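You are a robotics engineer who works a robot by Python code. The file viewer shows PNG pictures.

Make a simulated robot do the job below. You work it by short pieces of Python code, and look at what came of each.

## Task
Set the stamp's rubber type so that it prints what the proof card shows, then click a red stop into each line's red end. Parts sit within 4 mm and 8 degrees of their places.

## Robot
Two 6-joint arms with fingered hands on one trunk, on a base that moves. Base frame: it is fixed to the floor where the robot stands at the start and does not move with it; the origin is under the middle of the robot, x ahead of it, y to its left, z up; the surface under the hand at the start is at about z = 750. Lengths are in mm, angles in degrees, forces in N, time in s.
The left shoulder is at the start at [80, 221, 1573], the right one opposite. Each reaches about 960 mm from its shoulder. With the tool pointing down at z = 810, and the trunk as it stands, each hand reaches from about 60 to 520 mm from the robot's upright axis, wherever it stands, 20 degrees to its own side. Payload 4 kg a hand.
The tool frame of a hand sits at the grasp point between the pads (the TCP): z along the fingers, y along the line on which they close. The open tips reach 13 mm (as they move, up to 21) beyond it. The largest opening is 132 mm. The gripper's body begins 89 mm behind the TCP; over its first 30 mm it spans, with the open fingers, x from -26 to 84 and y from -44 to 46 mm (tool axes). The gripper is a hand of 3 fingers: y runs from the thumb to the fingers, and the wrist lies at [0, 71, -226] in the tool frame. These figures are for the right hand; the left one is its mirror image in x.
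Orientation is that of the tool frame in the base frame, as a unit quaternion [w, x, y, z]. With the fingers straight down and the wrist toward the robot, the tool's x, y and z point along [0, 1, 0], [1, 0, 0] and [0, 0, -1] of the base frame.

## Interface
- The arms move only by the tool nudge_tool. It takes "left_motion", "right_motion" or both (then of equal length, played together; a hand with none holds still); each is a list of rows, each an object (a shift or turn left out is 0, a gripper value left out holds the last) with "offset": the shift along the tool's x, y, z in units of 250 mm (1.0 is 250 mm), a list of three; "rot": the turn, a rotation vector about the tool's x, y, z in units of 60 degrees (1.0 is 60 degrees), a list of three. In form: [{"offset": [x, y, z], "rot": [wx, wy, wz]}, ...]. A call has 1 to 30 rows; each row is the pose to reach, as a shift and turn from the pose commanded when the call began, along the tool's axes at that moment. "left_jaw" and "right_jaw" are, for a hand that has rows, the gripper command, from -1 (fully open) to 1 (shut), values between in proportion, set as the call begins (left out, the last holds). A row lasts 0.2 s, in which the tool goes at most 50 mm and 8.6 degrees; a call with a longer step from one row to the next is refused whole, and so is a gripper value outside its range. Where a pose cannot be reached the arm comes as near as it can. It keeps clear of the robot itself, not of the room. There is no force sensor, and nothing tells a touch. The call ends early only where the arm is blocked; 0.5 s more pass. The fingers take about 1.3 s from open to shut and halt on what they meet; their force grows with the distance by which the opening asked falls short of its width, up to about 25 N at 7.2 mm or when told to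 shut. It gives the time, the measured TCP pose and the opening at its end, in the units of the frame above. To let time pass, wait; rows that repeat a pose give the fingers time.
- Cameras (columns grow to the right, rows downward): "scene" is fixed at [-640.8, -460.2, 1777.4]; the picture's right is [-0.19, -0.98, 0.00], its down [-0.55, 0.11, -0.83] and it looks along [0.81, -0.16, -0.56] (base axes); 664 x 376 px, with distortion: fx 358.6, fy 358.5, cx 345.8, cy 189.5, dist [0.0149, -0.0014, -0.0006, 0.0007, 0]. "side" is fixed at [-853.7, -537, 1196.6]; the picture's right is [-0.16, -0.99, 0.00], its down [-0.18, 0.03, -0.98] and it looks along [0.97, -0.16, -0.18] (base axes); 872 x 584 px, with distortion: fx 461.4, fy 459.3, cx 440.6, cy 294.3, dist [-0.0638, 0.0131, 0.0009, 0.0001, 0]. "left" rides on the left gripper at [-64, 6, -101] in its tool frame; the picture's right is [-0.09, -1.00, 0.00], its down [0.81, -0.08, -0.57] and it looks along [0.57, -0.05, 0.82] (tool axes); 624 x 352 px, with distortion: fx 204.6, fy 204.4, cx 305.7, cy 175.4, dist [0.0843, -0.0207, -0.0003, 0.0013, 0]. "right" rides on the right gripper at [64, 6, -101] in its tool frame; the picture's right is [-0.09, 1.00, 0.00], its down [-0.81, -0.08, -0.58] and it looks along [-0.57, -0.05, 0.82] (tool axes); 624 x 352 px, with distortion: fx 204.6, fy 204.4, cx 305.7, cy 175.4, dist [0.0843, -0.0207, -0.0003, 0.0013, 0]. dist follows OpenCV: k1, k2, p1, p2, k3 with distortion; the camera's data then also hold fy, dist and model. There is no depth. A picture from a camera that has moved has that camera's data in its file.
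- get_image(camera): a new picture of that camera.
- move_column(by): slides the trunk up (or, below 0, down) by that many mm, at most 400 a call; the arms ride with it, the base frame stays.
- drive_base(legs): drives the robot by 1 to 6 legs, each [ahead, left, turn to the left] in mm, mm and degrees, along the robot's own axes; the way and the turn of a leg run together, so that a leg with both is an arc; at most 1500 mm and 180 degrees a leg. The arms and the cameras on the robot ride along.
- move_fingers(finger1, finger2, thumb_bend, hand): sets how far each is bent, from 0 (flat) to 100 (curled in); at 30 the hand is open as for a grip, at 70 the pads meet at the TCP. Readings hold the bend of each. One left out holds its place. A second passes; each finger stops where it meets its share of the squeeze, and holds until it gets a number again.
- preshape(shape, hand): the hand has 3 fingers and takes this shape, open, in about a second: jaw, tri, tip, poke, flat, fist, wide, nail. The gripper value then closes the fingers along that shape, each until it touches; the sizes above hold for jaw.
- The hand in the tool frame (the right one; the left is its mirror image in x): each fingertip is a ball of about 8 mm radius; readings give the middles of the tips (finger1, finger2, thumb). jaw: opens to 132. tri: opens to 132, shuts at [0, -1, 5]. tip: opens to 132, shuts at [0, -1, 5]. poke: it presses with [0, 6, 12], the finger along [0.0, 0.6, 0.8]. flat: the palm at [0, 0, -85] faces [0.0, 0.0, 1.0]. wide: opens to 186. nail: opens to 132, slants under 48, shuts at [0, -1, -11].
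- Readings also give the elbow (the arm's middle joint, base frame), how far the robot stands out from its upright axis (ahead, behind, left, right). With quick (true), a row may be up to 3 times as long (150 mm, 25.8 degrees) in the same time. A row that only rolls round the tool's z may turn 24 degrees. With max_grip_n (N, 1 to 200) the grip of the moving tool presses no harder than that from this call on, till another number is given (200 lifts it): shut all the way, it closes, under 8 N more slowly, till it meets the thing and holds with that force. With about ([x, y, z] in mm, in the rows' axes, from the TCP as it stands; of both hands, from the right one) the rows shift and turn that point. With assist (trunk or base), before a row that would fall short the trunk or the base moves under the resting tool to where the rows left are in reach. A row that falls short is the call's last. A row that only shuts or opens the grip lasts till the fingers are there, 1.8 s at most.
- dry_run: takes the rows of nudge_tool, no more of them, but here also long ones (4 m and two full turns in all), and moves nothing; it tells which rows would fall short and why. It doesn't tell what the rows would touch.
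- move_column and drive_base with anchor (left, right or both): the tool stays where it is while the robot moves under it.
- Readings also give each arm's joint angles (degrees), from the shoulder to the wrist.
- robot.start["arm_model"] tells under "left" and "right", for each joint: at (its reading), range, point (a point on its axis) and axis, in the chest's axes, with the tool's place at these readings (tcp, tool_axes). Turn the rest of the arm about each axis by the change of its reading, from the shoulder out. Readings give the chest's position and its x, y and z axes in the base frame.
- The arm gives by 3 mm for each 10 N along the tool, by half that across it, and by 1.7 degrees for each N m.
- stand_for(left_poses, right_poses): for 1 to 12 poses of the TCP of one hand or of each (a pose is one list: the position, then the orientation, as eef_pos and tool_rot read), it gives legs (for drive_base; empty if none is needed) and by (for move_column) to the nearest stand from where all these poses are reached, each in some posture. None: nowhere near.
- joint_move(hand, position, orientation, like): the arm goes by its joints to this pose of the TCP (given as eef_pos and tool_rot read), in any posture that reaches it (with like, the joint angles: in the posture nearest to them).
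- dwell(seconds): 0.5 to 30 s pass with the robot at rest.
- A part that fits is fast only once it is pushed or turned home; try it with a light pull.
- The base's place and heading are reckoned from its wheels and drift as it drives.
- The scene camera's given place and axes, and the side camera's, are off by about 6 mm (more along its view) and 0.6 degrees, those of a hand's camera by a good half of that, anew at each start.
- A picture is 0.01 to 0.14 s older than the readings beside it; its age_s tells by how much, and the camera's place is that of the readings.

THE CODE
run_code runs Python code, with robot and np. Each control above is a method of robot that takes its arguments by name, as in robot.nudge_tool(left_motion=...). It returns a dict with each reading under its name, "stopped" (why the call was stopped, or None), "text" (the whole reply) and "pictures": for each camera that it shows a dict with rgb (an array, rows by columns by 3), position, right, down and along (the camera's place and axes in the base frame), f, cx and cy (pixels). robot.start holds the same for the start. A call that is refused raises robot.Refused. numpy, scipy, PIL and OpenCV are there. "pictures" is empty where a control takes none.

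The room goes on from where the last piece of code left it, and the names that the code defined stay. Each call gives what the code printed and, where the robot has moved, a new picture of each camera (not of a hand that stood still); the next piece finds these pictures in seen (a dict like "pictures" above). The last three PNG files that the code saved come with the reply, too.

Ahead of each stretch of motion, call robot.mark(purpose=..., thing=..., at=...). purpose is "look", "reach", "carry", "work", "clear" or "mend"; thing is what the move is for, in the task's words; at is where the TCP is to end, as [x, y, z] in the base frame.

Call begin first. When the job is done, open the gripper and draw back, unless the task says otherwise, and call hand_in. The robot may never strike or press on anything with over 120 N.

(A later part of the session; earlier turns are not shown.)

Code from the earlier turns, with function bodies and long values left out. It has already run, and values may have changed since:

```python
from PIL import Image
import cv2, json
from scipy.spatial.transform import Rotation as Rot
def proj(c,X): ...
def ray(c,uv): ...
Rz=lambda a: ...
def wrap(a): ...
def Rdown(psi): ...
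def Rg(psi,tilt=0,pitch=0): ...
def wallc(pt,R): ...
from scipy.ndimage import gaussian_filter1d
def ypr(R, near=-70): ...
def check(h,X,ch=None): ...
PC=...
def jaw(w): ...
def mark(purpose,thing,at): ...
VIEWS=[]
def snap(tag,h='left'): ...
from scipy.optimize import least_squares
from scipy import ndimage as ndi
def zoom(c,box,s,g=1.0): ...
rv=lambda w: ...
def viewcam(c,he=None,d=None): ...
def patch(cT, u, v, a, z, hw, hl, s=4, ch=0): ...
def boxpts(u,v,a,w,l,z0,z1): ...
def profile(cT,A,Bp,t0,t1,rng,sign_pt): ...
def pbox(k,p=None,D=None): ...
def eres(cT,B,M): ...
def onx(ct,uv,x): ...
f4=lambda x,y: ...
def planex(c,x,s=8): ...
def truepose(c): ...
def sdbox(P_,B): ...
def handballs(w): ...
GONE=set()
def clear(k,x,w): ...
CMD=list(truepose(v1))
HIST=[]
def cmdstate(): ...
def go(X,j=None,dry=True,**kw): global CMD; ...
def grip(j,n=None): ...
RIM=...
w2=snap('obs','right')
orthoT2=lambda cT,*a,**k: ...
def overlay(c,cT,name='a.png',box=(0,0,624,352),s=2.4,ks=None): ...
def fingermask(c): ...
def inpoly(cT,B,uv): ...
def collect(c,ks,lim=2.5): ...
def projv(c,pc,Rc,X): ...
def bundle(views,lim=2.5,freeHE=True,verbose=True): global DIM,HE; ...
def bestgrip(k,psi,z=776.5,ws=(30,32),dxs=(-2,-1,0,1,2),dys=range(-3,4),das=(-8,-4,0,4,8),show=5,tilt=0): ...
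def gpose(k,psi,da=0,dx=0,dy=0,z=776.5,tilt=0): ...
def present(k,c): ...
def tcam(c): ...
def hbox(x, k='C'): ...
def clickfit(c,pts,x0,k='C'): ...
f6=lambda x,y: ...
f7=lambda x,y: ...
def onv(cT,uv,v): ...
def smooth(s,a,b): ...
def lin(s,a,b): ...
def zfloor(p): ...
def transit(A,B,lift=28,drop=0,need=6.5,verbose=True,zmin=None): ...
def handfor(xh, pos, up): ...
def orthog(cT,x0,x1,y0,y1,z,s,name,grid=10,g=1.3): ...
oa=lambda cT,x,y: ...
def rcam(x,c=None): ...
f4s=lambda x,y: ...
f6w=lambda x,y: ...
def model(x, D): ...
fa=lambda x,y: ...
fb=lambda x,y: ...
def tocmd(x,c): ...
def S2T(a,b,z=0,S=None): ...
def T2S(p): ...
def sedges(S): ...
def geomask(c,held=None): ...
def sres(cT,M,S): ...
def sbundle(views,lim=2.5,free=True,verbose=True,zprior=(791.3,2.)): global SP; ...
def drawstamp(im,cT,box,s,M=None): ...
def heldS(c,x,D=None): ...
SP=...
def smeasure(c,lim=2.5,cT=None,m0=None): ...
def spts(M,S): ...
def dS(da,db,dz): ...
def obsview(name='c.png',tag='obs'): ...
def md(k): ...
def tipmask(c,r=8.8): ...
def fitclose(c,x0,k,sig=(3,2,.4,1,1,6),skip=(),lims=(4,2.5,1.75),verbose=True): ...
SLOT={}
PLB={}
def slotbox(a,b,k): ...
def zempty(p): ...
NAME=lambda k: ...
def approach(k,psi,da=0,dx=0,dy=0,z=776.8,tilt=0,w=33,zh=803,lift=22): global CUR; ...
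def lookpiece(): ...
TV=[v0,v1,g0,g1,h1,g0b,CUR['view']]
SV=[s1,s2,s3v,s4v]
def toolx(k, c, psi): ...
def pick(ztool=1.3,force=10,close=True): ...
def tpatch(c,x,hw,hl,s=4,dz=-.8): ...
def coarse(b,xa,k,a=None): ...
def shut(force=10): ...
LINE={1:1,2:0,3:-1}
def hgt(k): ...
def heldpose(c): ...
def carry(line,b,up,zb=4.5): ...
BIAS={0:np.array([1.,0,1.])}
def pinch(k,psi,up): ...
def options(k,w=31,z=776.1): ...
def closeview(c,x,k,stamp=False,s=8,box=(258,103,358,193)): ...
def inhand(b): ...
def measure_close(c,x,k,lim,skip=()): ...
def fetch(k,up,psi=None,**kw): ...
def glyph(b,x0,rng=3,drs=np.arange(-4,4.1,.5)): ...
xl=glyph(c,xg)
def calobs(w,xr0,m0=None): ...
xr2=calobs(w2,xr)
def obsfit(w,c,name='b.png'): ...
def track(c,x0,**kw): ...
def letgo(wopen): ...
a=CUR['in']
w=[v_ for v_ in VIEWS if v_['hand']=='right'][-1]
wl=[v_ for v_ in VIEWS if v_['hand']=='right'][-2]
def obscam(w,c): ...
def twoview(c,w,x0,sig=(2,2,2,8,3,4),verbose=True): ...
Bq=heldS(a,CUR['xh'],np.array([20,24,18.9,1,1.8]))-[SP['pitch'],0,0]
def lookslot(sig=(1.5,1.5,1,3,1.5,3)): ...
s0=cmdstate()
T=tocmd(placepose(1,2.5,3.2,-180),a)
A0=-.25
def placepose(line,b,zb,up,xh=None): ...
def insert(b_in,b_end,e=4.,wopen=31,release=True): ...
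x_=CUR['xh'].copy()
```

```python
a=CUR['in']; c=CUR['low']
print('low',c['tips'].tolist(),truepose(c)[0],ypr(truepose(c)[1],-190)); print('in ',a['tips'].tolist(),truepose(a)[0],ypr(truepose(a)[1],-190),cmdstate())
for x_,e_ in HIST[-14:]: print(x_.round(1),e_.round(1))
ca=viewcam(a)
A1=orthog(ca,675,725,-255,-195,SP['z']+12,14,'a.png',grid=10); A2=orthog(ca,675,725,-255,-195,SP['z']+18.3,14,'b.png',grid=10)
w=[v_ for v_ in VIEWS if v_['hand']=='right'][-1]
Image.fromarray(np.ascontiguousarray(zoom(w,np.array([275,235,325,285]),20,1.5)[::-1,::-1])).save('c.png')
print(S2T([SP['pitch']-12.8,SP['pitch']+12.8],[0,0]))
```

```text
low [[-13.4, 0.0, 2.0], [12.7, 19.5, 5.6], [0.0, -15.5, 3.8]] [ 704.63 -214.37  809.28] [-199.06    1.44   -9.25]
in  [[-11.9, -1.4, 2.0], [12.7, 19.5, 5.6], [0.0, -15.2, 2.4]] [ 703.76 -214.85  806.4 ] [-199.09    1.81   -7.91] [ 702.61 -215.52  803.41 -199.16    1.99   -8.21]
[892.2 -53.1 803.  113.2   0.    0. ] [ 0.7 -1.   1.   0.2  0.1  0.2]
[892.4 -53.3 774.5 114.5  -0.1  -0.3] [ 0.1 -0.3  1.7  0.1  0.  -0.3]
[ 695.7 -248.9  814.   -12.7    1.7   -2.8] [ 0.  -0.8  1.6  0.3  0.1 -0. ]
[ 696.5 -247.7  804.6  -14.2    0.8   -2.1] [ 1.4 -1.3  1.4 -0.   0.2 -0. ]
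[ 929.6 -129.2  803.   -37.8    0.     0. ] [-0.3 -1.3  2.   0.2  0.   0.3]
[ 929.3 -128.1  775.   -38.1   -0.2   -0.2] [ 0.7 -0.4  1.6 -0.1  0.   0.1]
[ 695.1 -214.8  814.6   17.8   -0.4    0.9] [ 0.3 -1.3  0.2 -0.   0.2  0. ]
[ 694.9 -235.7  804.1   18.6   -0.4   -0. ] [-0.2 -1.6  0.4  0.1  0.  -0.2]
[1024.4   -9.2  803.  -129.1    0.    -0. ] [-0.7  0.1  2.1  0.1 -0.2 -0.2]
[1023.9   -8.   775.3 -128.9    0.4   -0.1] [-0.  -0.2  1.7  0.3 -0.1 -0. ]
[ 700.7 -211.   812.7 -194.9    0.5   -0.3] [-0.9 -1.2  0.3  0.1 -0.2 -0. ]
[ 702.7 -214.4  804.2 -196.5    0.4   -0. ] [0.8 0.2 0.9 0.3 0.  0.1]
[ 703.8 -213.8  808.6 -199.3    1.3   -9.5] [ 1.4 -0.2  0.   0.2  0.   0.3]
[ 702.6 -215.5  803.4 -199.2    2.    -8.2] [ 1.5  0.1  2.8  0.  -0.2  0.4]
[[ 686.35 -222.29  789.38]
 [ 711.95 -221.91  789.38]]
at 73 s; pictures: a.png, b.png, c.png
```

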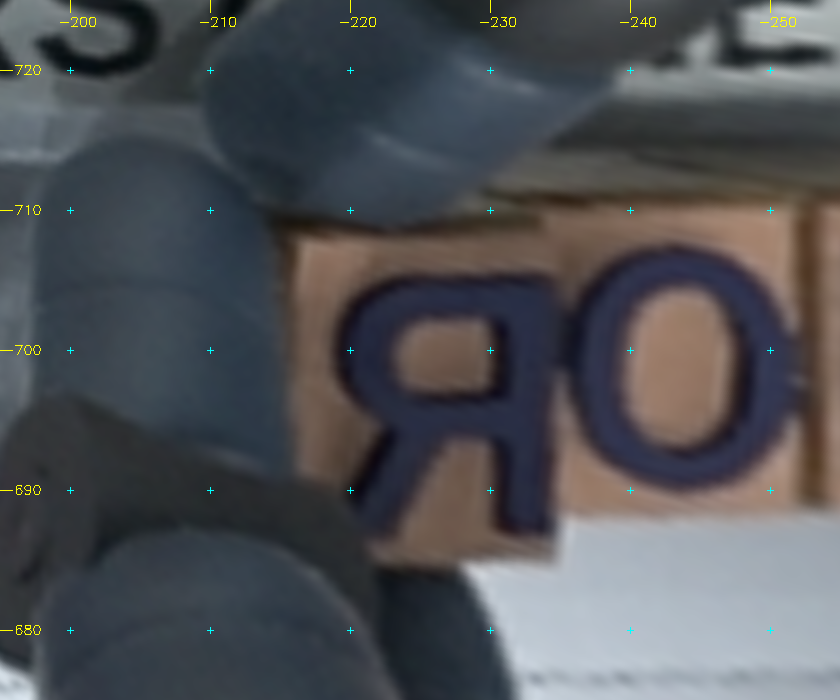

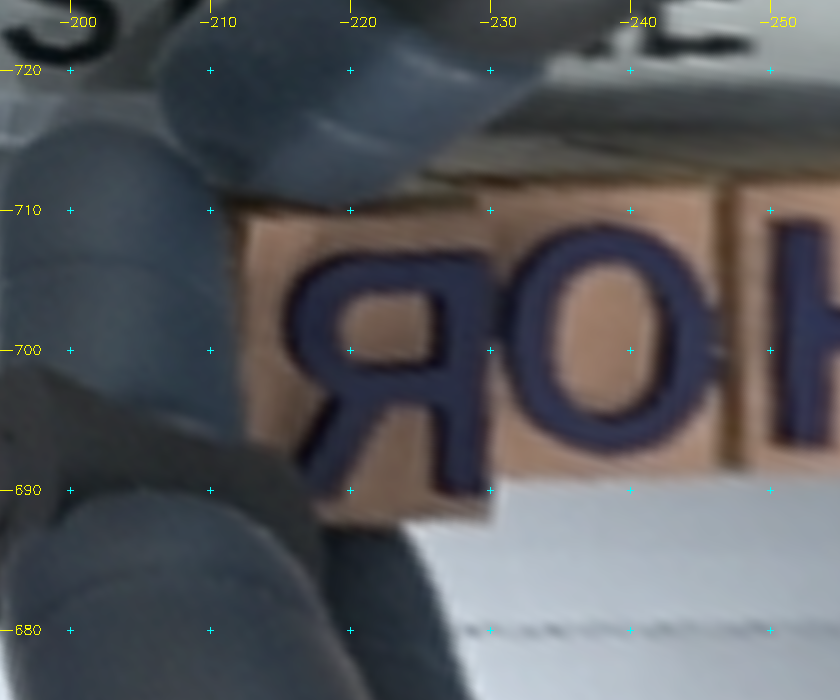

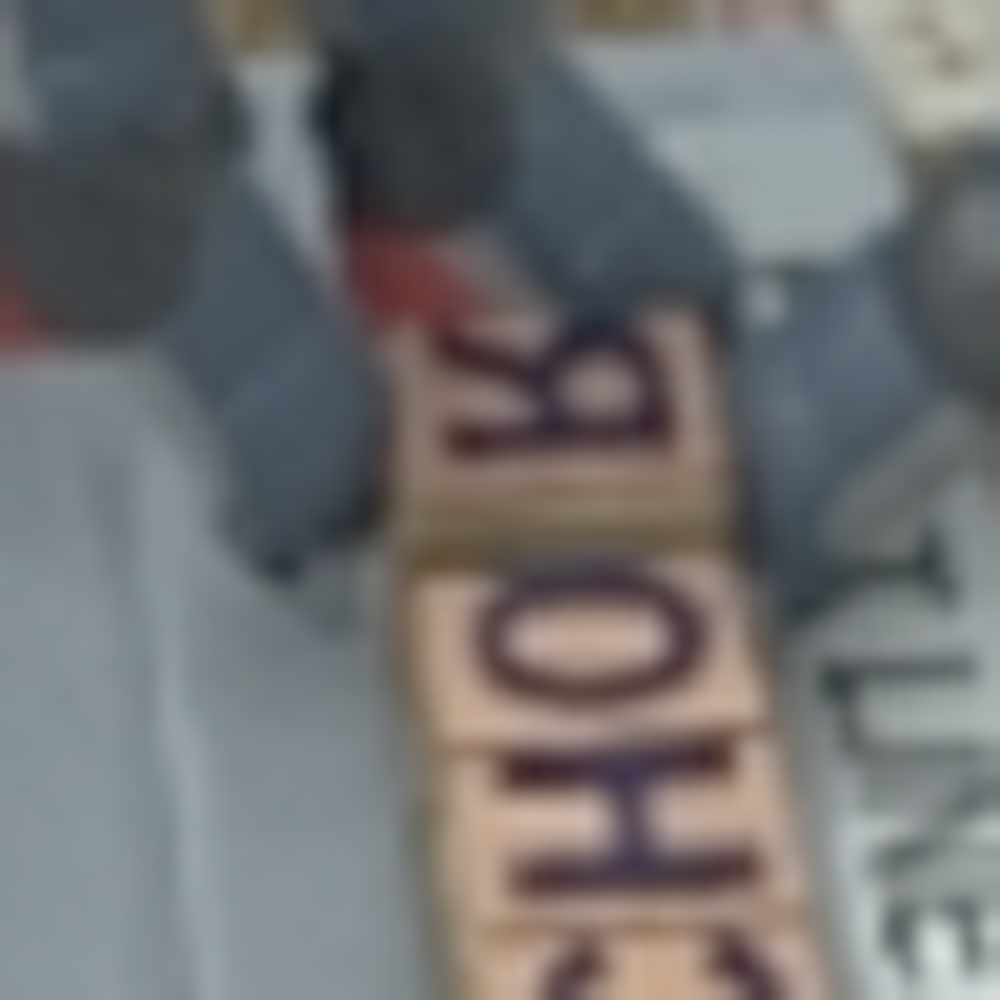

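```python
_hb=handballs
def handballs(w):
    H=_hb(w); yt=w/2+8.3
    return np.vstack([H,[[-12,yt+.5,15.3,1.7],[12,yt+.5,15.3,1.7],[0,-yt-1.5,14.5,1.7]]])
def geomask(c,held=None):
    ct=tcam(c); m=np.zeros((352,624),np.uint8); T=np.array(c['tips']); balls=[]
    for t,x in zip(T,(-12,12,0)):
        w=2*(abs(t[1])-8.3); H=_hb(w); H=H[np.abs(H[:,0]-x)<1]; balls.append(H)
        balls.append(np.linspace(H[-1]+[0,0,0,2],[x,30 if x else -35,-88,15],10))
    for b in np.vstack(balls):
        d=b[:3]-ct['position']; d/=np.linalg.norm(d); a=np.cross(d,[0,0,1.]); a/=np.linalg.norm(a); e=np.cross(d,a); th=np.linspace(0,6.28,16)
        uv=proj(ct,b[:3]+(b[3]+3)*(np.outer(np.cos(th),a)+np.outer(np.sin(th),e))); uv=uv[uv[:,0]>-5000]
        if len(uv)>2: cv2.fillConvexPoly(m,cv2.convexHull(np.int32(uv)),1)
    if held is not None: cv2.fillConvexPoly(m,cv2.convexHull(np.int32(proj(ct,held))),1)
    return m
def obscam(w,c):
    m=np.zeros((352,624),np.uint8); cR=rcam(xr2,w); p,R=truepose(c)
    for t,x_ in zip(np.array(c['tips']),(-12,12,0)):
        H=_hb(2*(abs(t[1])-8.3)); H=H[np.abs(H[:,0]-x_)<1]; H=np.vstack([H,np.linspace(H[-1],[x_,30 if x_ else -35,-88,14],8)])
        for b in H: cv2.circle(m,tuple(np.int32(proj(cR,p+R@b[:3]))),int(b[3]*.8+2),1,-1)
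    w['placed']=list(PLB.values())+[p+model(CUR['xh'],md(CUR['k']))@R.T]; return rcam(calobs(w,xr2,m),w)
cR=obscam(w,a); p_,R_=truepose(a)
for nm,(x_,y_),xt in (('thumb',(800,618),0),('finger2',(285,580),12.5)):
    d=ray(cR,[(325-x_/20-.5,285-y_/20-.5)])[0]; o=R_.T@(cR['position']-p_); dd=R_.T@d; q=o+dd*(xt-o[0])/dd[0]; print(nm,'tool',q,'over rail',T2S(p_+R_@q))
def letgo(wopen,up_=0):
    k=CUR['k']; ln,up=CUR['line'],CUR['up']
    mark('clear',NAME(k),cmdstate()+[0,0,22,0,0,0])
    if up_: s0=cmdstate(); go(np.array([s0+[0,0,up_,0,0,0]]*2),j=jaw(wopen),dry=False)
    else: grip(jaw(wopen))
    r=snap('rel'+k); viewcam(r); r['held']=CUR['in']['held']; r['placed']=CUR['in']['placed']; sbundle([r],2.5,free=False,verbose=False)
    p,R=truepose(r); top=S2T(LINE[ln]*SP['pitch'],CUR['bfinal'],hgt(k)-SP['dep']-.4); x0=np.r_[R.T@(top-p),np.degrees(Rot.from_matrix(R.T@Rdown(up+SP['yaw'])).as_rotvec())]
    x=track(r,x0,sig=(2,1.5,.5,1,1,3),skip=('bot',),lims=(3,2)); CUR['xh']=x
    if k[0] not in 'rs': x=twoview(r,snap('obs','right'),x,(2,2,2,5,3,3))
    CUR['xh']=x; q=T2S(p+R@x[:3]); print('set at a,b,top',q-[LINE[ln]*SP['pitch'],0,0],'angles',heldpose(r)[1]-[up,0,0])
    SLOT[k]=(q[0],q[1]); PLB[k]=slotbox(q[0],q[1],k); CUR['rel']=r
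    return closeview(r,x,k,True,s=5,box=(240,70,380,210))
Image.fromarray(letgo(32,1.2)).save('a.png'); obsview();
```

```text
thumb tool [  0.   -17.98  15.66] over rail [61.37  1.31 -0.96]
finger2 tool [12.5  19.31 16.02] over rail [22.4   2.32  4.21]
t 73.7 rows 2 margin 48 read-cmd [-1.  -0.5  2.6 -0.  -0.1  0.2] open 32.3 chest 1538.3
glyph 0.93 [  5.9    1.26   6.49   8.25  -0.62 -20.84]
two-view [  5.75   1.16   5.99   9.08  -0.02 -21.    -0.07  -0.1 ] misfit 0.37 0.36
set at a,b,top [-0.1   0.75 12.52] angles [0.99 0.67 0.7 ]
at 74 s; pictures: scene, left, side, a.png, c.png
```

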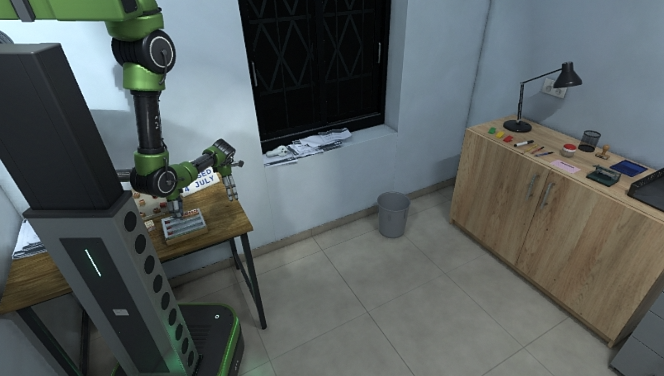

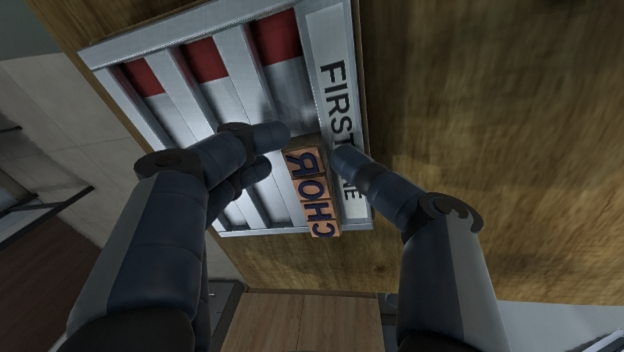

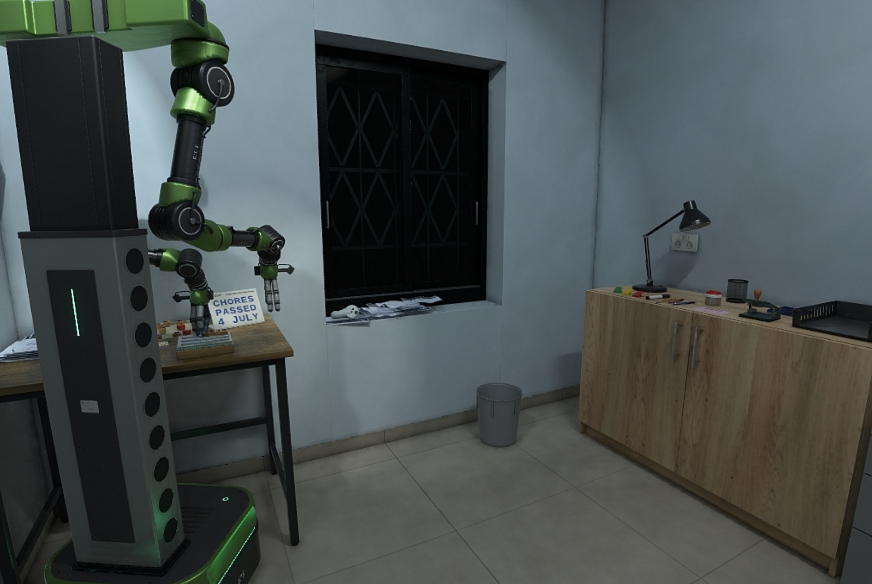

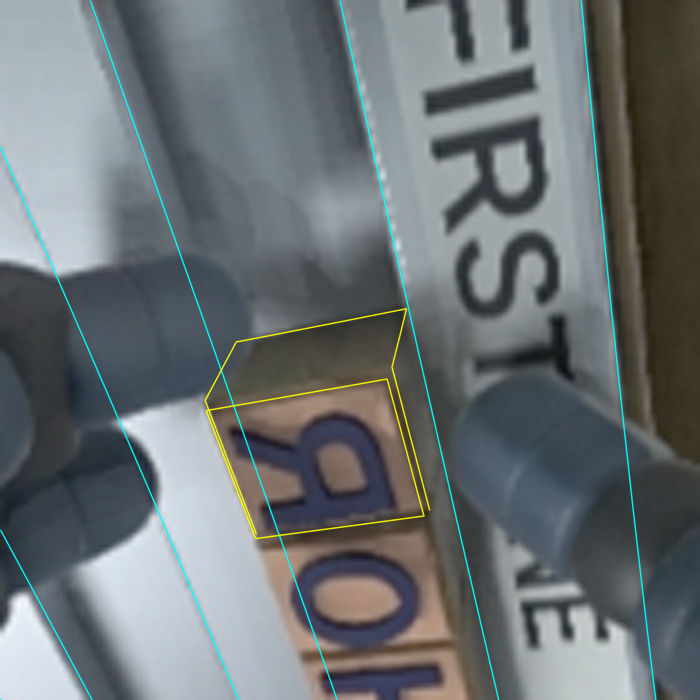

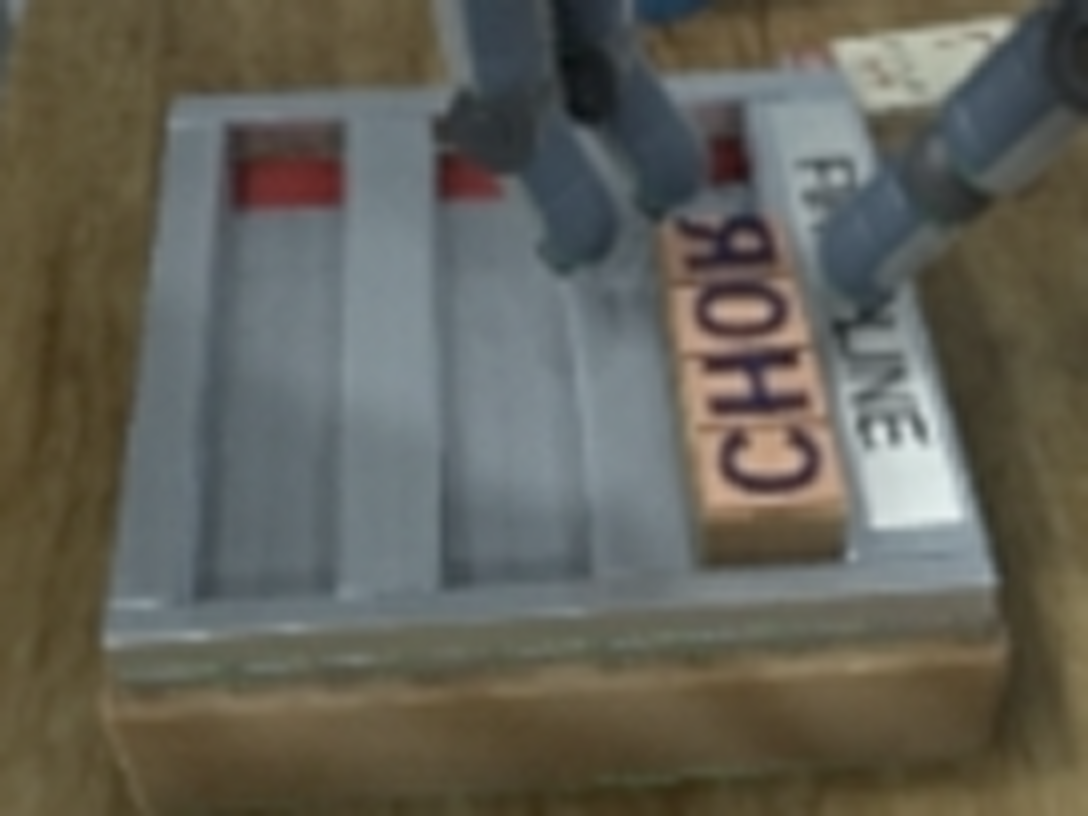

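```python
bundle(TV,2,freeHE=True)
print({k:np.round(v,1).tolist() for k,v in PC.items() if k not in GONE})
RP=np.array([1093.,824.,144.,-176.,.6,763.5]) # far,near,left,right,yaw,z
def rimlines(r):
    c_=np.array([958,-16,0.]); Rr_=Rz(r[4]); f=lambda u,v:c_+Rr_@[u-958,v+16,r[5]]
    return [(f(r[0],r[3]),f(r[0],r[2])),(f(r[1],r[3]),f(r[1],r[2])),(f(r[1],r[2]),f(r[0],r[2])),(f(r[1],r[3]),f(r[0],r[3]))]
for lim in (4,2.5):
    Ms=[]
    for c_ in TV:
        cT=viewcam(c_); mk=geomask(c_)
        for li,(A,B) in enumerate(rimlines(RP)):
            for t in np.arange(.05,.95,.06):
                uv=proj(cT,A+(B-A)*np.array([[t],[t+.03]]))
                if uv.min()<8 or uv[:,0].max()>615 or uv[:,1].max()>343 or mk[np.int32(uv[:,1]),np.int32(uv[:,0])].any(): continue
                q=profile(cT,A,B,t,t+.03,lim+5,np.array([0,0.]))
                if q is None: continue
                o,pr,n,tt,Ln=q; sc_=204.6/np.linalg.norm(A+(B-A)*tt-cT['position']); g=-gaussian_filter1d(pr[:,2],max(3,5*sc_),order=2,mode='nearest'); g[np.abs(o)>lim]=-9; i=np.argmax(g)
                if abs(o[i])<lim and g[i]>.03: Ms.append((cT,li,tt,n,proj(cT,A+(B-A)*tt)+o[i]*n))
    def res(r):
        Ls=rimlines(r); return np.array([np.dot(proj(cT,Ls[li][0]+(Ls[li][1]-Ls[li][0])*t)-uv,n) for cT,li,t,n,uv in Ms])/.5
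    s6=least_squares(res,RP,loss='cauchy'); RP=s6.x; print(RP,len(Ms),np.median(np.abs(s6.fun))*.5)
Ls=rimlines(RP)
for nm,(A,B) in zip(('rimF','rimN','rimL','rimR'),Ls):
    m_=(A+B)/2; d_=B-A; RIM[nm]=boxpts(m_[0],m_[1],np.degrees(np.arctan2(d_[1],d_[0])),3.2,np.linalg.norm(d_)+3,750,RP[5])
g=set(GONE)
for k in ('E2','E1','S3','S2','S1','P','A','D','4','sp','J','U','L','Y','r1','r2','r3'):
    options(k,w=30,z=pbox(k)[4,2]+2)
Image.fromarray(np.hstack([np.uint8(255*(np.clip(patch(viewcam(c_),*PC['S1'][:2],PC['S1'][2]+da,776,13,14,11,None),0,255)/255)**(1/1.6)) for c_ in (TV[-1],TV[-2]) for da in (0,180)])).save('a.png')
overlay(TV[-1],viewcam(TV[-1]),'b.png');
```

```text
HE [ 4.75 -0.6   1.6  -0.17  0.34 -0.05] sd [0.37 0.37 1.36 0.05 0.06 0.12] n 1551 rms 0.42886775403064653
{'w': 19.09, 'l': 23.21, 'zf': 755.64, 'zt': 774.55, 'zs': 770.84, 'wr': 17.87, 'lr': 23.13, 'zr': 771.84} [0.07 0.08 1.36 1.35 1.37 0.19 0.2  1.37]
{'E1': [839.2, 94.1, 175.6], 'E2': [894.0, 115.7, 113.4], 'S1': [1033.3, -56.0, 66.4], 'S2': [1070.9, 35.0, 36.3], 'S3': [1064.6, 107.8, -153.8], 'P': [956.0, -32.3, 58.0], 'A': [848.8, -64.8, -128.3], 'D': [850.7, -128.1, 120.6], '4': [915.6, 18.1, 7.0], 'J': [940.1, 58.8, 86.6], 'U': [866.1, 53.6, -7.0], 'L': [1069.9, -16.3, 143.2], 'Y': [1071.8, -80.9, 99.2], 'sp': [850.6, 7.0, -46.1], 'r1': [961.6, 10.6, -39.0], 'r2': [985.0, -137.3, 132.3], 'r3': [886.8, -159.9, 85.3], 'F': [1004.0, 38.6, -89.6], '7': [957.5, -74.5, -90.0], 'B': [1053.1, -129.5, -88.5]}
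[1090.7   823.28  142.57 -177.15    0.73  765.29] 195 0.16573764254790035
[1090.7   823.31  142.45 -177.12    0.7   765.31] 206 0.2109141307094638
E2 *up0 f1 psi 129 m 43 wall 173 ('rimL', -1.7) |  up0 f2 psi 97 m 36 wall 145 ('rimL', -1.9) |  up-180 f1 psi -51 m 15 wall 130 ('rimL', -0.3) | *up-180 f2 psi -83 m 28 wall 177 ('rimL', -0.4)
E1 *up0 f1 psi -168 m 34 wall 287 ('rimN', -1.4) |  up0 f2 psi -200 m 33 wall 251 ('rimN', -3.2) |  up-180 f1 psi 12 m 8 wall 166 ('rimN', -0.0) | *up-180 f2 psi -20 m 8 wall 170 ('U', -4.7)
S3 *up0 f1 psi -138 m 43 wall 60 ('rimF', -0.6) |  up0 f2 psi -170 m 16 wall 62 ('rimF', -0.8) |  up-180 f1 psi 42 m 16 wall -40 ('rimF', -1.9) | *up-180 f2 psi 10 m 4 wall -62 ('rimF', -2.9)
S2 *up0 f1 psi 52 m 18 wall -36 ('rimF', -1.8) |  up0 f2 psi 20 m -99 wall -66 ('rimF', -1.7) |  up-180 f1 psi -128 m 35 wall 44 ('L', -5.2) | *up-180 f2 psi -160 m 44 wall 68 ('rimF', -2.6)
S1 *up0 f1 psi 82 m 37 wall 15 ('L', 5.5) |  up0 f2 psi 50 m 23 wall -9 ('L', 2.8) |  up-180 f1 psi -98 m 22 wall 46 ('Y', 6.7) | *up-180 f2 psi -130 m 37 wall 93 ('L', 8.6)
P *up0 f1 psi 74 m 40 wall 93 ('r1', -1.6) |  up0 f2 psi 42 m 24 wall 61 ('r1', 1.3) |  up-180 f1 psi -106 m 29 wall 133 ('7', -8.2) | *up-180 f2 psi -138 m 47 wall 177 ('r1', 2.0)
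A *up0 f1 psi -112 m 22 wall 248 ('rimN', 2.1) |  up0 f2 psi -144 m 38 wall 289 ('rimN', -0.5) |  up-180 f1 psi 68 m 46 wall 201 ('rimN', 3.6) | *up-180 f2 psi 36 m 27 wall 164 ('rimN', 3.0)
D *up0 f1 psi 137 m 17 wall 222 ('rimN', -1.2) |  up0 f2 psi 105 m 45 wall 191 ('rimN', 6.0) |  up-180 f1 psi -43 m 8 wall 167 ('r3', 2.5) | *up-180 f2 psi -75 m 9 wall 212 ('r3', 6.4)
4 *up0 f1 psi 23 m 13 wall 95 ('J', -6.4) |  up0 f2 psi -9 m 7 wall 89 ('r1', -0.6) |  up-180 f1 psi -157 m 49 wall 221 ('r1', 4.7) | *up-180 f2 psi -189 m 21 wall 188 ('U', 1.9)
sp *up0 f1 psi -30 m 7 wall 159 ('rimN', 2.2) |  up0 f2 psi -62 m 10 wall 196 ('rimN', 3.1) |  up-180 f1 psi -210 m -4 wall 234 ('rimN', -5.1) | *up-180 f2 psi -242 m 40 wall 198 ('U', -5.6)
J *up0 f1 psi 103 m 48 wall 112 ('4', 6.4) |  up0 f2 psi 71 m 28 wall 98 ('4', 3.8) |  up-180 f1 psi -77 m 21 wall 113 ('r1', 3.0) | *up-180 f2 psi -109 m 37 wall 165 ('4', -0.3)
U *up0 f1 psi 9 m 8 wall 138 ('rimN', 11.8) |  up0 f2 psi -23 m 7 wall 144 ('4', 5.1) |  up-180 f1 psi -171 m 39 wall 258 ('sp', 3.4) | *up-180 f2 psi -203 m 19 wall 221 ('E1', -5.4)
L *up0 f1 psi -201 m -3 wall 24 ('rimF', -1.9) |  up0 f2 psi -233 m 40 wall -14 ('S2', -4.9) |  up-180 f1 psi -21 m -99 wall -65 ('rimF', -2.6) | *up-180 f2 psi -53 m -99 wall -34 ('rimF', -2.6)
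Y *up0 f1 psi 115 m 35 wall -14 ('S1', -5.6) |  up0 f2 psi 83 m 21 wall -35 ('rimF', -1.9) |  up-180 f1 psi -65 m -99 wall -33 ('rimF', 0.2) | *up-180 f2 psi -97 m 2 wall 18 ('B', -0.3)
r1 *up0 f1 psi -23 m 9 wall 44 ('F', 2.1) |  up0 f2 psi -55 m 13 wall 77 ('P', -8.5) |  up-180 f1 psi -203 m -0 wall 130 ('4', -5.1) | *up-180 f2 psi -235 m 54 wall 93 ('J', -0.2)
r2 *up0 f1 psi -212 m 9 wall 98 ('rimR', 13.1) |  up0 f2 psi -244 m 44 wall 63 ('7', 11.2) |  up-180 f1 psi -32 m -99 wall 25 ('B', 9.3) | *up-180 f2 psi -64 m 2 wall 63 ('rimR', -0.0)
r3 *up0 f1 psi 101 m 48 wall 165 ('D', -8.5) |  up0 f2 psi 69 m 48 wall 152 ('rimR', -2.8) |  up-180 f1 psi -79 m 14 wall 168 ('rimR', -4.1) | *up-180 f2 psi -111 m 21 wall 219 ('rimR', -4.5)
at 74 s; pictures: a.png, b.png
```

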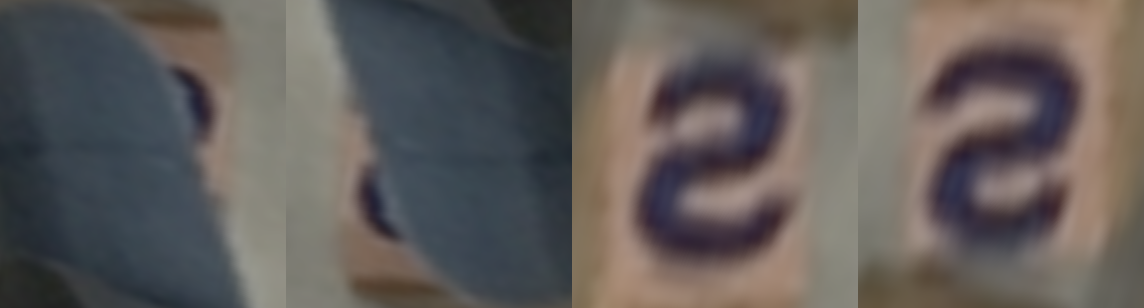

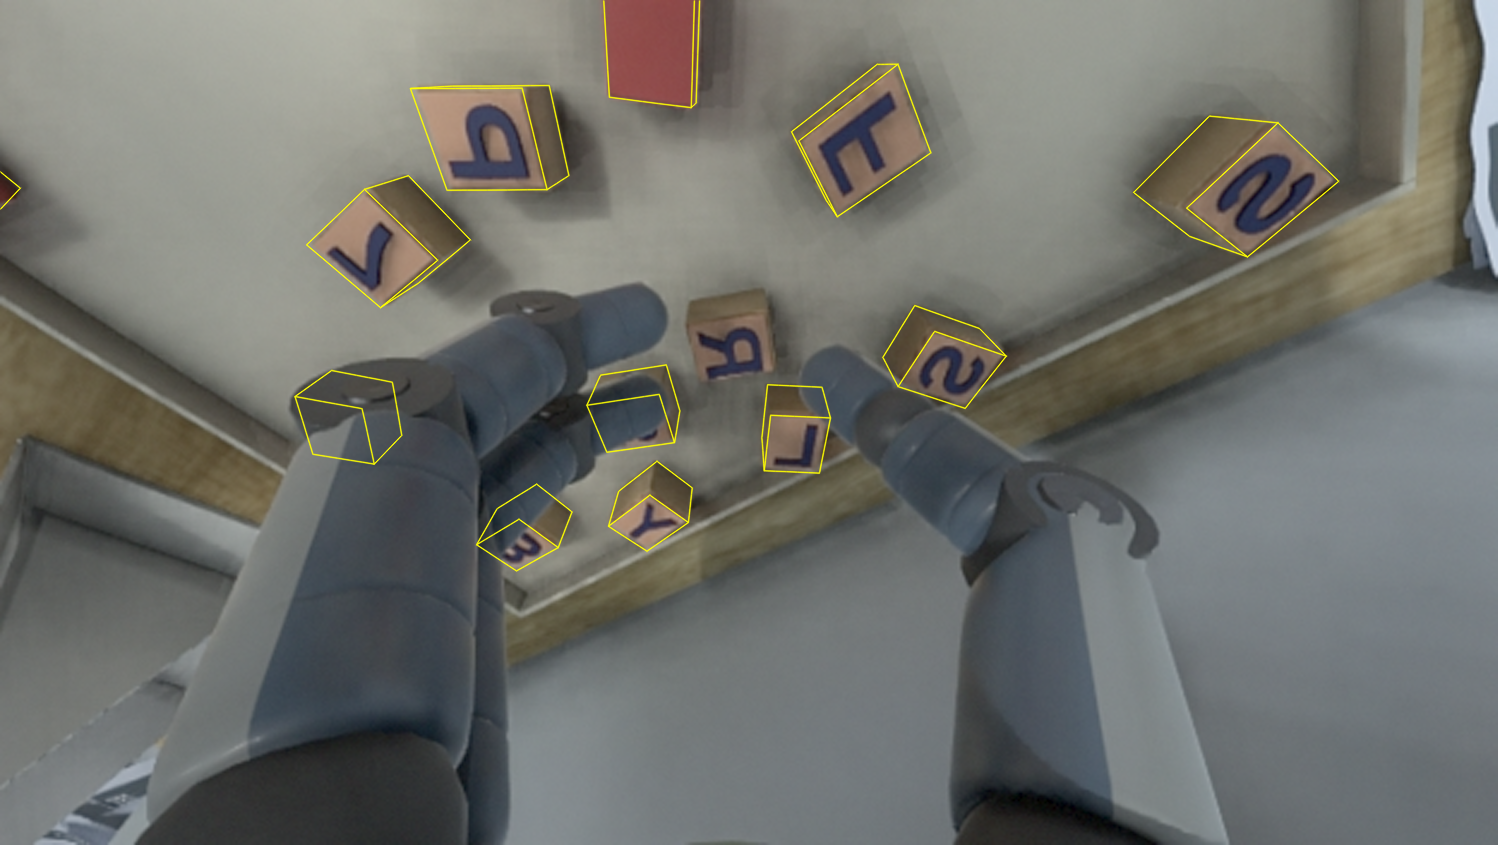

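```python
sbundle(SV,2,zprior=(789.5,3)); xr2=calobs(w2,xr2)
for k_ in PLB: PLB[k_]=slotbox(*SLOT[k_],k_)
def truebox(k):
    u,v,a=PC[k]; B=pbox(k); return boxpts(u,v,a,18.5 if k[0]=='r' else 20,24,B[0,2],B[4,2])
def plan(k,up,ztool=2.5,tilt=0,das=(11,16,20),os_=(-3,-1.5,0,2,4,5.5),psi=None,show=3,ws=(27,29,31),sg=None):
    sg=sg or (1 if up==0 else -1); u,v,a=PC[k]
    if psi is None: psi=-50+wrap(a+up+50)
    Bs={j:truebox(j) for j in PC if j not in GONE and np.hypot(PC[j][0]-u,PC[j][1]-v)<80}; Bs.update(RIM); own=Bs.pop(k); z=pbox(k)[4,2]+ztool; out=[]
    Hc=handballs(19)
    for da in das:
        for o in os_:
            dx=sg*(5.9+o); dyc=-sg*0+(-2.4 if sg>0 else -1.5)
            G=gpose(k,psi,sg*da,dx,dyc,z,tilt); Pn=G[:3]+Hc[:,:3]@Rg(*G[3:]).T; cl=min((sdbox(Pn,B)-Hc[:,3]).min() for B in Bs.values())
            for w in ws:
                H=handballs(w)
                for ddy in (-2,-1,0,1,2):
                    G=gpose(k,psi,sg*da,dx,dyc+ddy,z,tilt); Pn=G[:3]+H[:,:3]@Rg(*G[3:]).T
                    d={j:(sdbox(Pn,B)-H[:,3]).min() for j,B in Bs.items()}; j=min(d,key=d.get); ow=(sdbox(Pn,own)-H[:,3]).min()
                    sc_=min(d[j],cl+.5,ow-1,3)-.08*abs(da-16)-.2*abs(o)-.12*abs(ddy)+.02*w
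                    out.append((sc_,dict(da=sg*da,dx=round(dx,1),dy=round(dyc+ddy,1),w=w,ztool=ztool,tilt=tilt),j,round(d[j],1),round(cl,1),round(ow,1),G))
    out.sort(key=lambda r:-r[0])
    for r in out[:show]: print(k,up,round(r[0],1),r[1],r[2],'open',r[3],'closed',r[4],'own',r[5],'psi',r[6][3].round(),'margin',check('left',[r[6]])[0].round(),'wall',round(wallc(r[6][:3],Rg(*r[6][3:]))))
    return out[0][1]
for k,up in (('E2',-180),('E1',0),('S3',0),('S2',-180),('S1',-180)): plan(k,up,show=2)
```

```text
{'u': 657.29, 'v': -222.77, 'yaw': 0.76, 'z': 789.59, 'pitch': 41.86, 'cw': 25.38, 'cl': 141.79, 'aF': 77.64, 'aN': -65.94, 'bR': -78.07, 'bL': 81.18, 'dep': 6.18} [48, 45, 46, 50, 50, 41, 23, 26] rms 0.25 sd z 0.37 [ 0.04  0.19  0.25 -0.05 -0.    0.01]
E2 -180 0.9 {'da': -16, 'dx': -5.9, 'dy': -0.5, 'w': 27, 'ztool': 2.5, 'tilt': 0} rimL open 0.5 closed 2.3 own 1.9 psi -83.0 margin [28.] wall 177
E2 -180 0.9 {'da': -16, 'dx': -7.9, 'dy': -0.5, 'w': 27, 'ztool': 2.5, 'tilt': 0} rimL open 0.9 closed 2.8 own 1.9 psi -83.0 margin [28.] wall 179
E1 0 -1.1 {'da': 16, 'dx': 5.9, 'dy': -2.4, 'w': 31, 'ztool': 2.5, 'tilt': 0} rimN open -1.3 closed -2.2 own 3.8 psi -168.0 margin [34.] wall 285
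E1 0 -1.1 {'da': 20, 'dx': 5.9, 'dy': -1.4, 'w': 31, 'ztool': 2.5, 'tilt': 0} rimN open -1.3 closed -1.6 own 4.2 psi -164.0 margin [34.] wall 290
S3 0 0.5 {'da': 16, 'dx': 2.9, 'dy': -0.4, 'w': 27, 'ztool': 2.5, 'tilt': 0} rimF open 0.8 closed 1.4 own 1.8 psi -138.0 margin [44.] wall 61
S3 0 0.5 {'da': 16, 'dx': 5.9, 'dy': -0.4, 'w': 27, 'ztool': 2.5, 'tilt': 0} rimF open 0.2 closed 0.7 own 1.8 psi -138.0 margin [44.] wall 60
S2 -180 -0.0 {'da': -16, 'dx': -5.9, 'dy': -3.5, 'w': 31, 'ztool': 2.5, 'tilt': 0} rimF open -0.4 closed -0.1 own 2.7 psi -160.0 margin [44.] wall 65
S2 -180 -0.0 {'da': -16, 'dx': -5.9, 'dy': -2.5, 'w': 31, 'ztool': 2.5, 'tilt': 0} rimF open -0.5 closed -0.1 own 3.7 psi -160.0 margin [44.] wall 65
S1 -180 3.6 {'da': -16, 'dx': -5.9, 'dy': -1.5, 'w': 31, 'ztool': 2.5, 'tilt': 0} L open 6.9 closed 10.8 own 4.7 psi -130.0 margin [37.] wall 92
S1 -180 3.4 {'da': -16, 'dx': -5.9, 'dy': -0.5, 'w': 31, 'ztool': 2.5, 'tilt': 0} L open 7.7 closed 10.8 own 3.9 psi -130.0 margin [37.] wall 92
at 74 s; pictures: none, as the robot has not moved
```

```python
WG=15.
def shut(force=10):
    grip(jaw(WG),force); return inhand(snap('grip'+CUR['k']))
fetch('E2',-180,da=-16,dx=-6.4,dy=-.8,w=28.5,ztool=2.5)
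```

```text
planned [887.8  113.89 777.05 -82.57   0.     0.  ] ('rimL', 0.1)
transit (0, 1, 0, 0) margin 25.2 wall 178 rows 18
t 78.6 rows 18 margin 24 read-cmd [-0.9 -0.5  1.7  0.2  0.2  0.2] open 28.8 chest 1539.0
E2 moved [-0.6  0.1 -3.1] n 12 rms 0.5 true-cmd [-0.7 -1.   1.3] d [ 0.42 -0.21 -0.65  0.08  0.07 -0.08]
clearance ('rimL', -0.2)
t 79.8 rows 4 margin 26 read-cmd [-0.7 -1.   3.6  0.2 -0.1  0.1] open 29.6 chest 1537.8
in hand [  5.45  -0.73   3.24   0.02   0.02 -18.4 ] n 30 rms 0.34
t 81.3 open 15.4 [[-12.2, 8.5, 2.4], [11.4, 17.4, 5.3], [0.8, -15.2, 2.5]] [71.0, 65.0, 65.0]
coarse 0.81 [  7.37   2.81   3.24   0.02   0.02 -21.4 ]
in hand [  6.82   3.31   3.15   4.23   1.12 -21.1 ] n 20 rms 0.36
at 81 s; pictures: scene, left, side, a.png
```

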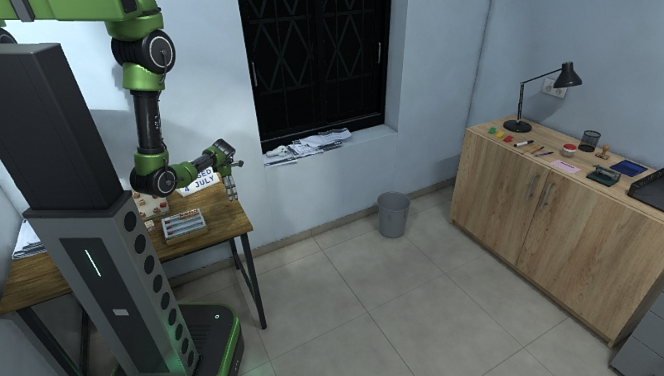

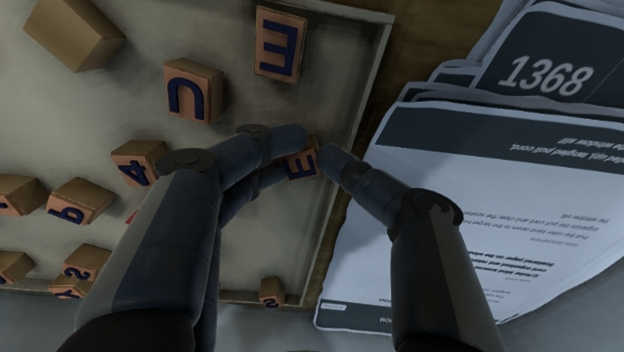

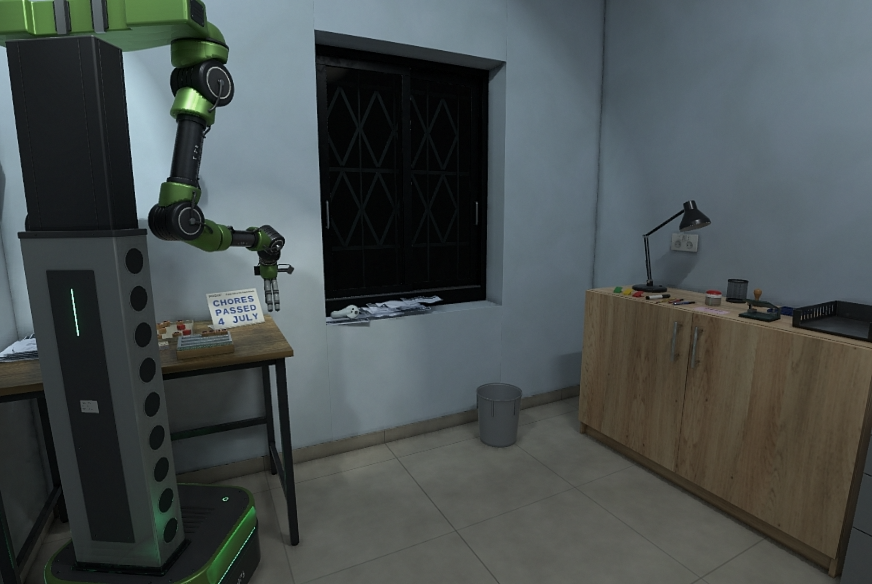

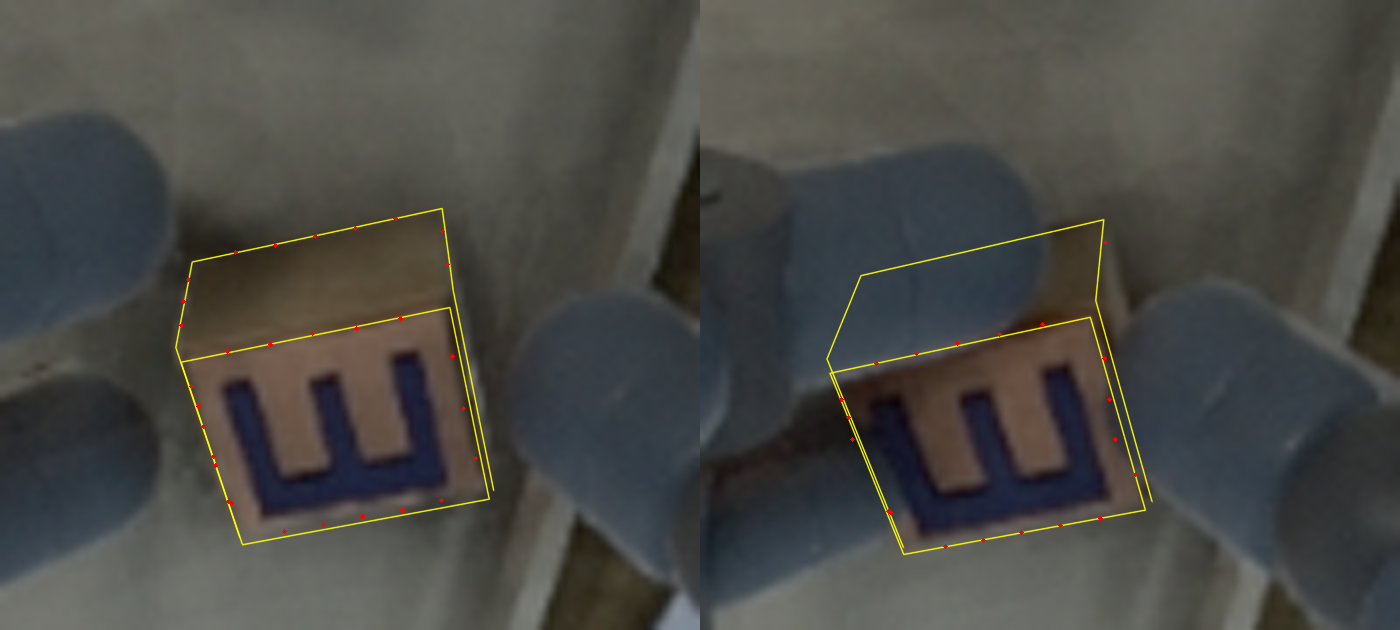

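```python
import inspect
b=snap('gripE2b')
def crop(c,box,s):
    im=Image.fromarray(c['rgb']).crop(box); return np.array(im.resize((int(im.width*s),int(im.height*s)),Image.BICUBIC))
Image.fromarray(np.hstack([crop(CUR['at'],(240,90,370,220),6),crop(b,(240,90,370,220),6)])).save('a.png')
print(b['tips'],b['bend'],b['p'])
```

```text
[[-12.2   8.5   2.4]
 [ 11.4  17.4   5.3]
 [  0.8 -15.2   2.5]] [71.0, 65.0, 65.0] [887.15 114.73 776.1 ]
at 81 s; pictures: a.png
```

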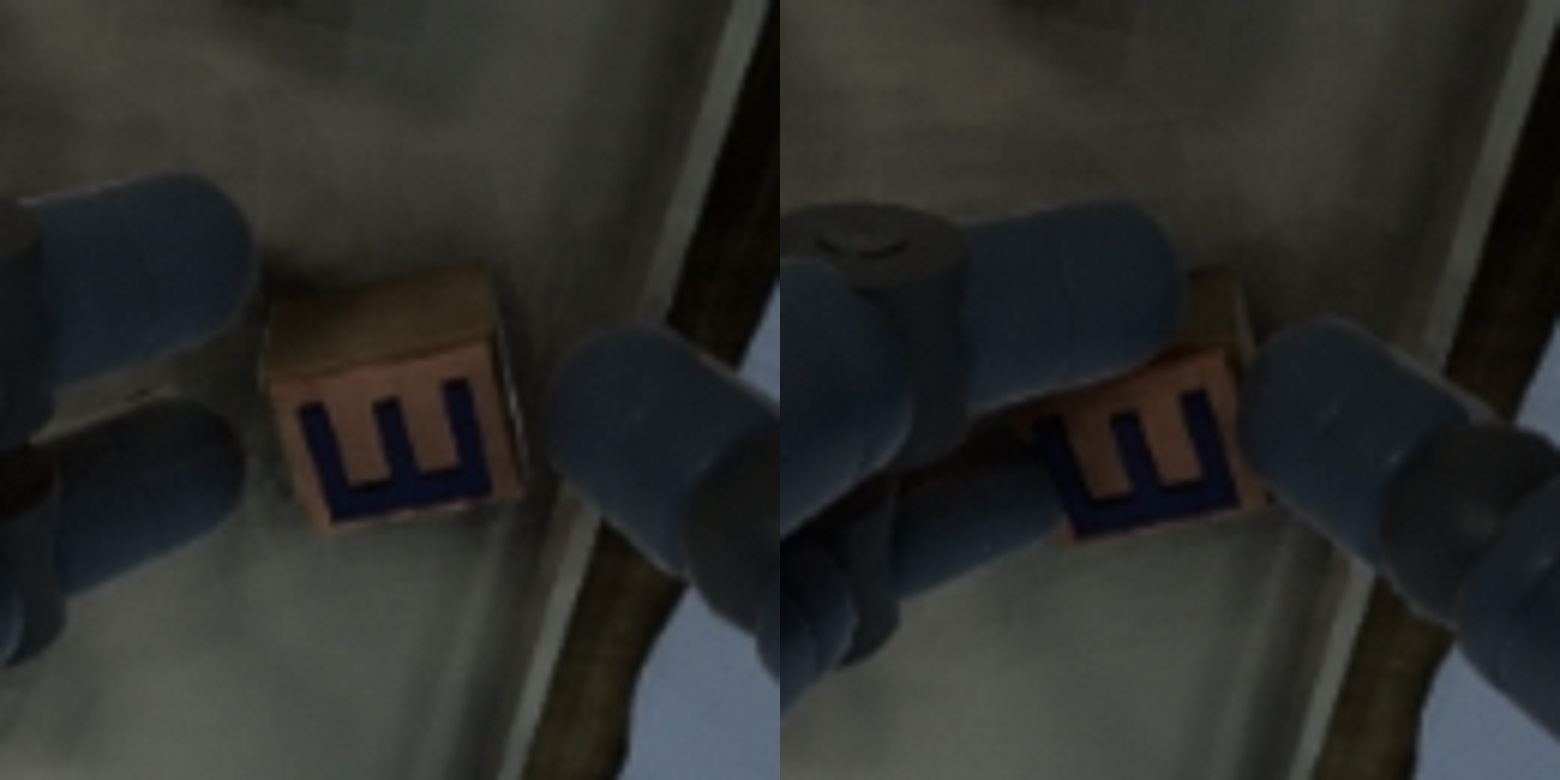

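```python
def localise(c,skip=(),sig=(1.5,1.5,2,.15,.15,.15),lims=(4,3,2)):
    c['skip']=tuple(GONE)+tuple(skip); ks=[j for j in PC if j not in GONE and j not in skip]
    viewcam(c); c['d']=np.zeros(6)
    for lim in lims:
        Ms=collect(c,ks,lim); Bs={j:pbox(j) for j in Ms}
        def res(d):
            ct=viewcam(c,None,d); e=np.concatenate([eres(ct,Bs[j],M) for j,M in Ms.items()]+[np.zeros(1)])/.6
            return np.r_[np.sign(e)*np.sqrt(4*np.log1p(e*e/4)),d/np.array(sig)]
        s_=least_squares(res,c['d']); c['d']=s_.x
    print({j:len(M) for j,M in Ms.items()},'d',c['d'].round(2),'p0',c['p0'].round(1),'true',truepose(c)[0].round(1),'sd',np.sqrt(np.diag(np.linalg.inv(s_.jac.T@s_.jac))).round(2))
import copy
a_=copy.deepcopy(CUR['at']); localise(a_,('E2',))
b_=copy.deepcopy(b); localise(b_,('E2',))
Image.fromarray(np.vstack([crop(a_,(0,0,624,352),2),crop(b_,(0,0,624,352),2)])).save('a.png')
```

```text
{'E1': 9, 'S1': 7, 'S3': 13, 'P': 12, '4': 9, 'U': 13, 'Y': 7, 'sp': 11, 'F': 3, '7': 8} d [-0.54  0.13  0.72  0.1   0.    0.  ] p0 [887.7 114.2 779.5] true [887.2 114.4 780.3] sd [0.1  0.11 0.22 0.07 0.06 0.04]
{'E1': 9, 'S1': 11, 'S3': 12, 'P': 13, '4': 12, 'U': 14, 'Y': 6, 'sp': 11, '7': 5} d [ 0.17  0.07  0.09  0.01  0.05 -0.06] p0 [887.4 114.1 777. ] true [887.6 114.2 777.1] sd [0.1  0.11 0.21 0.07 0.06 0.04]
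at 81 s; pictures: a.png
```

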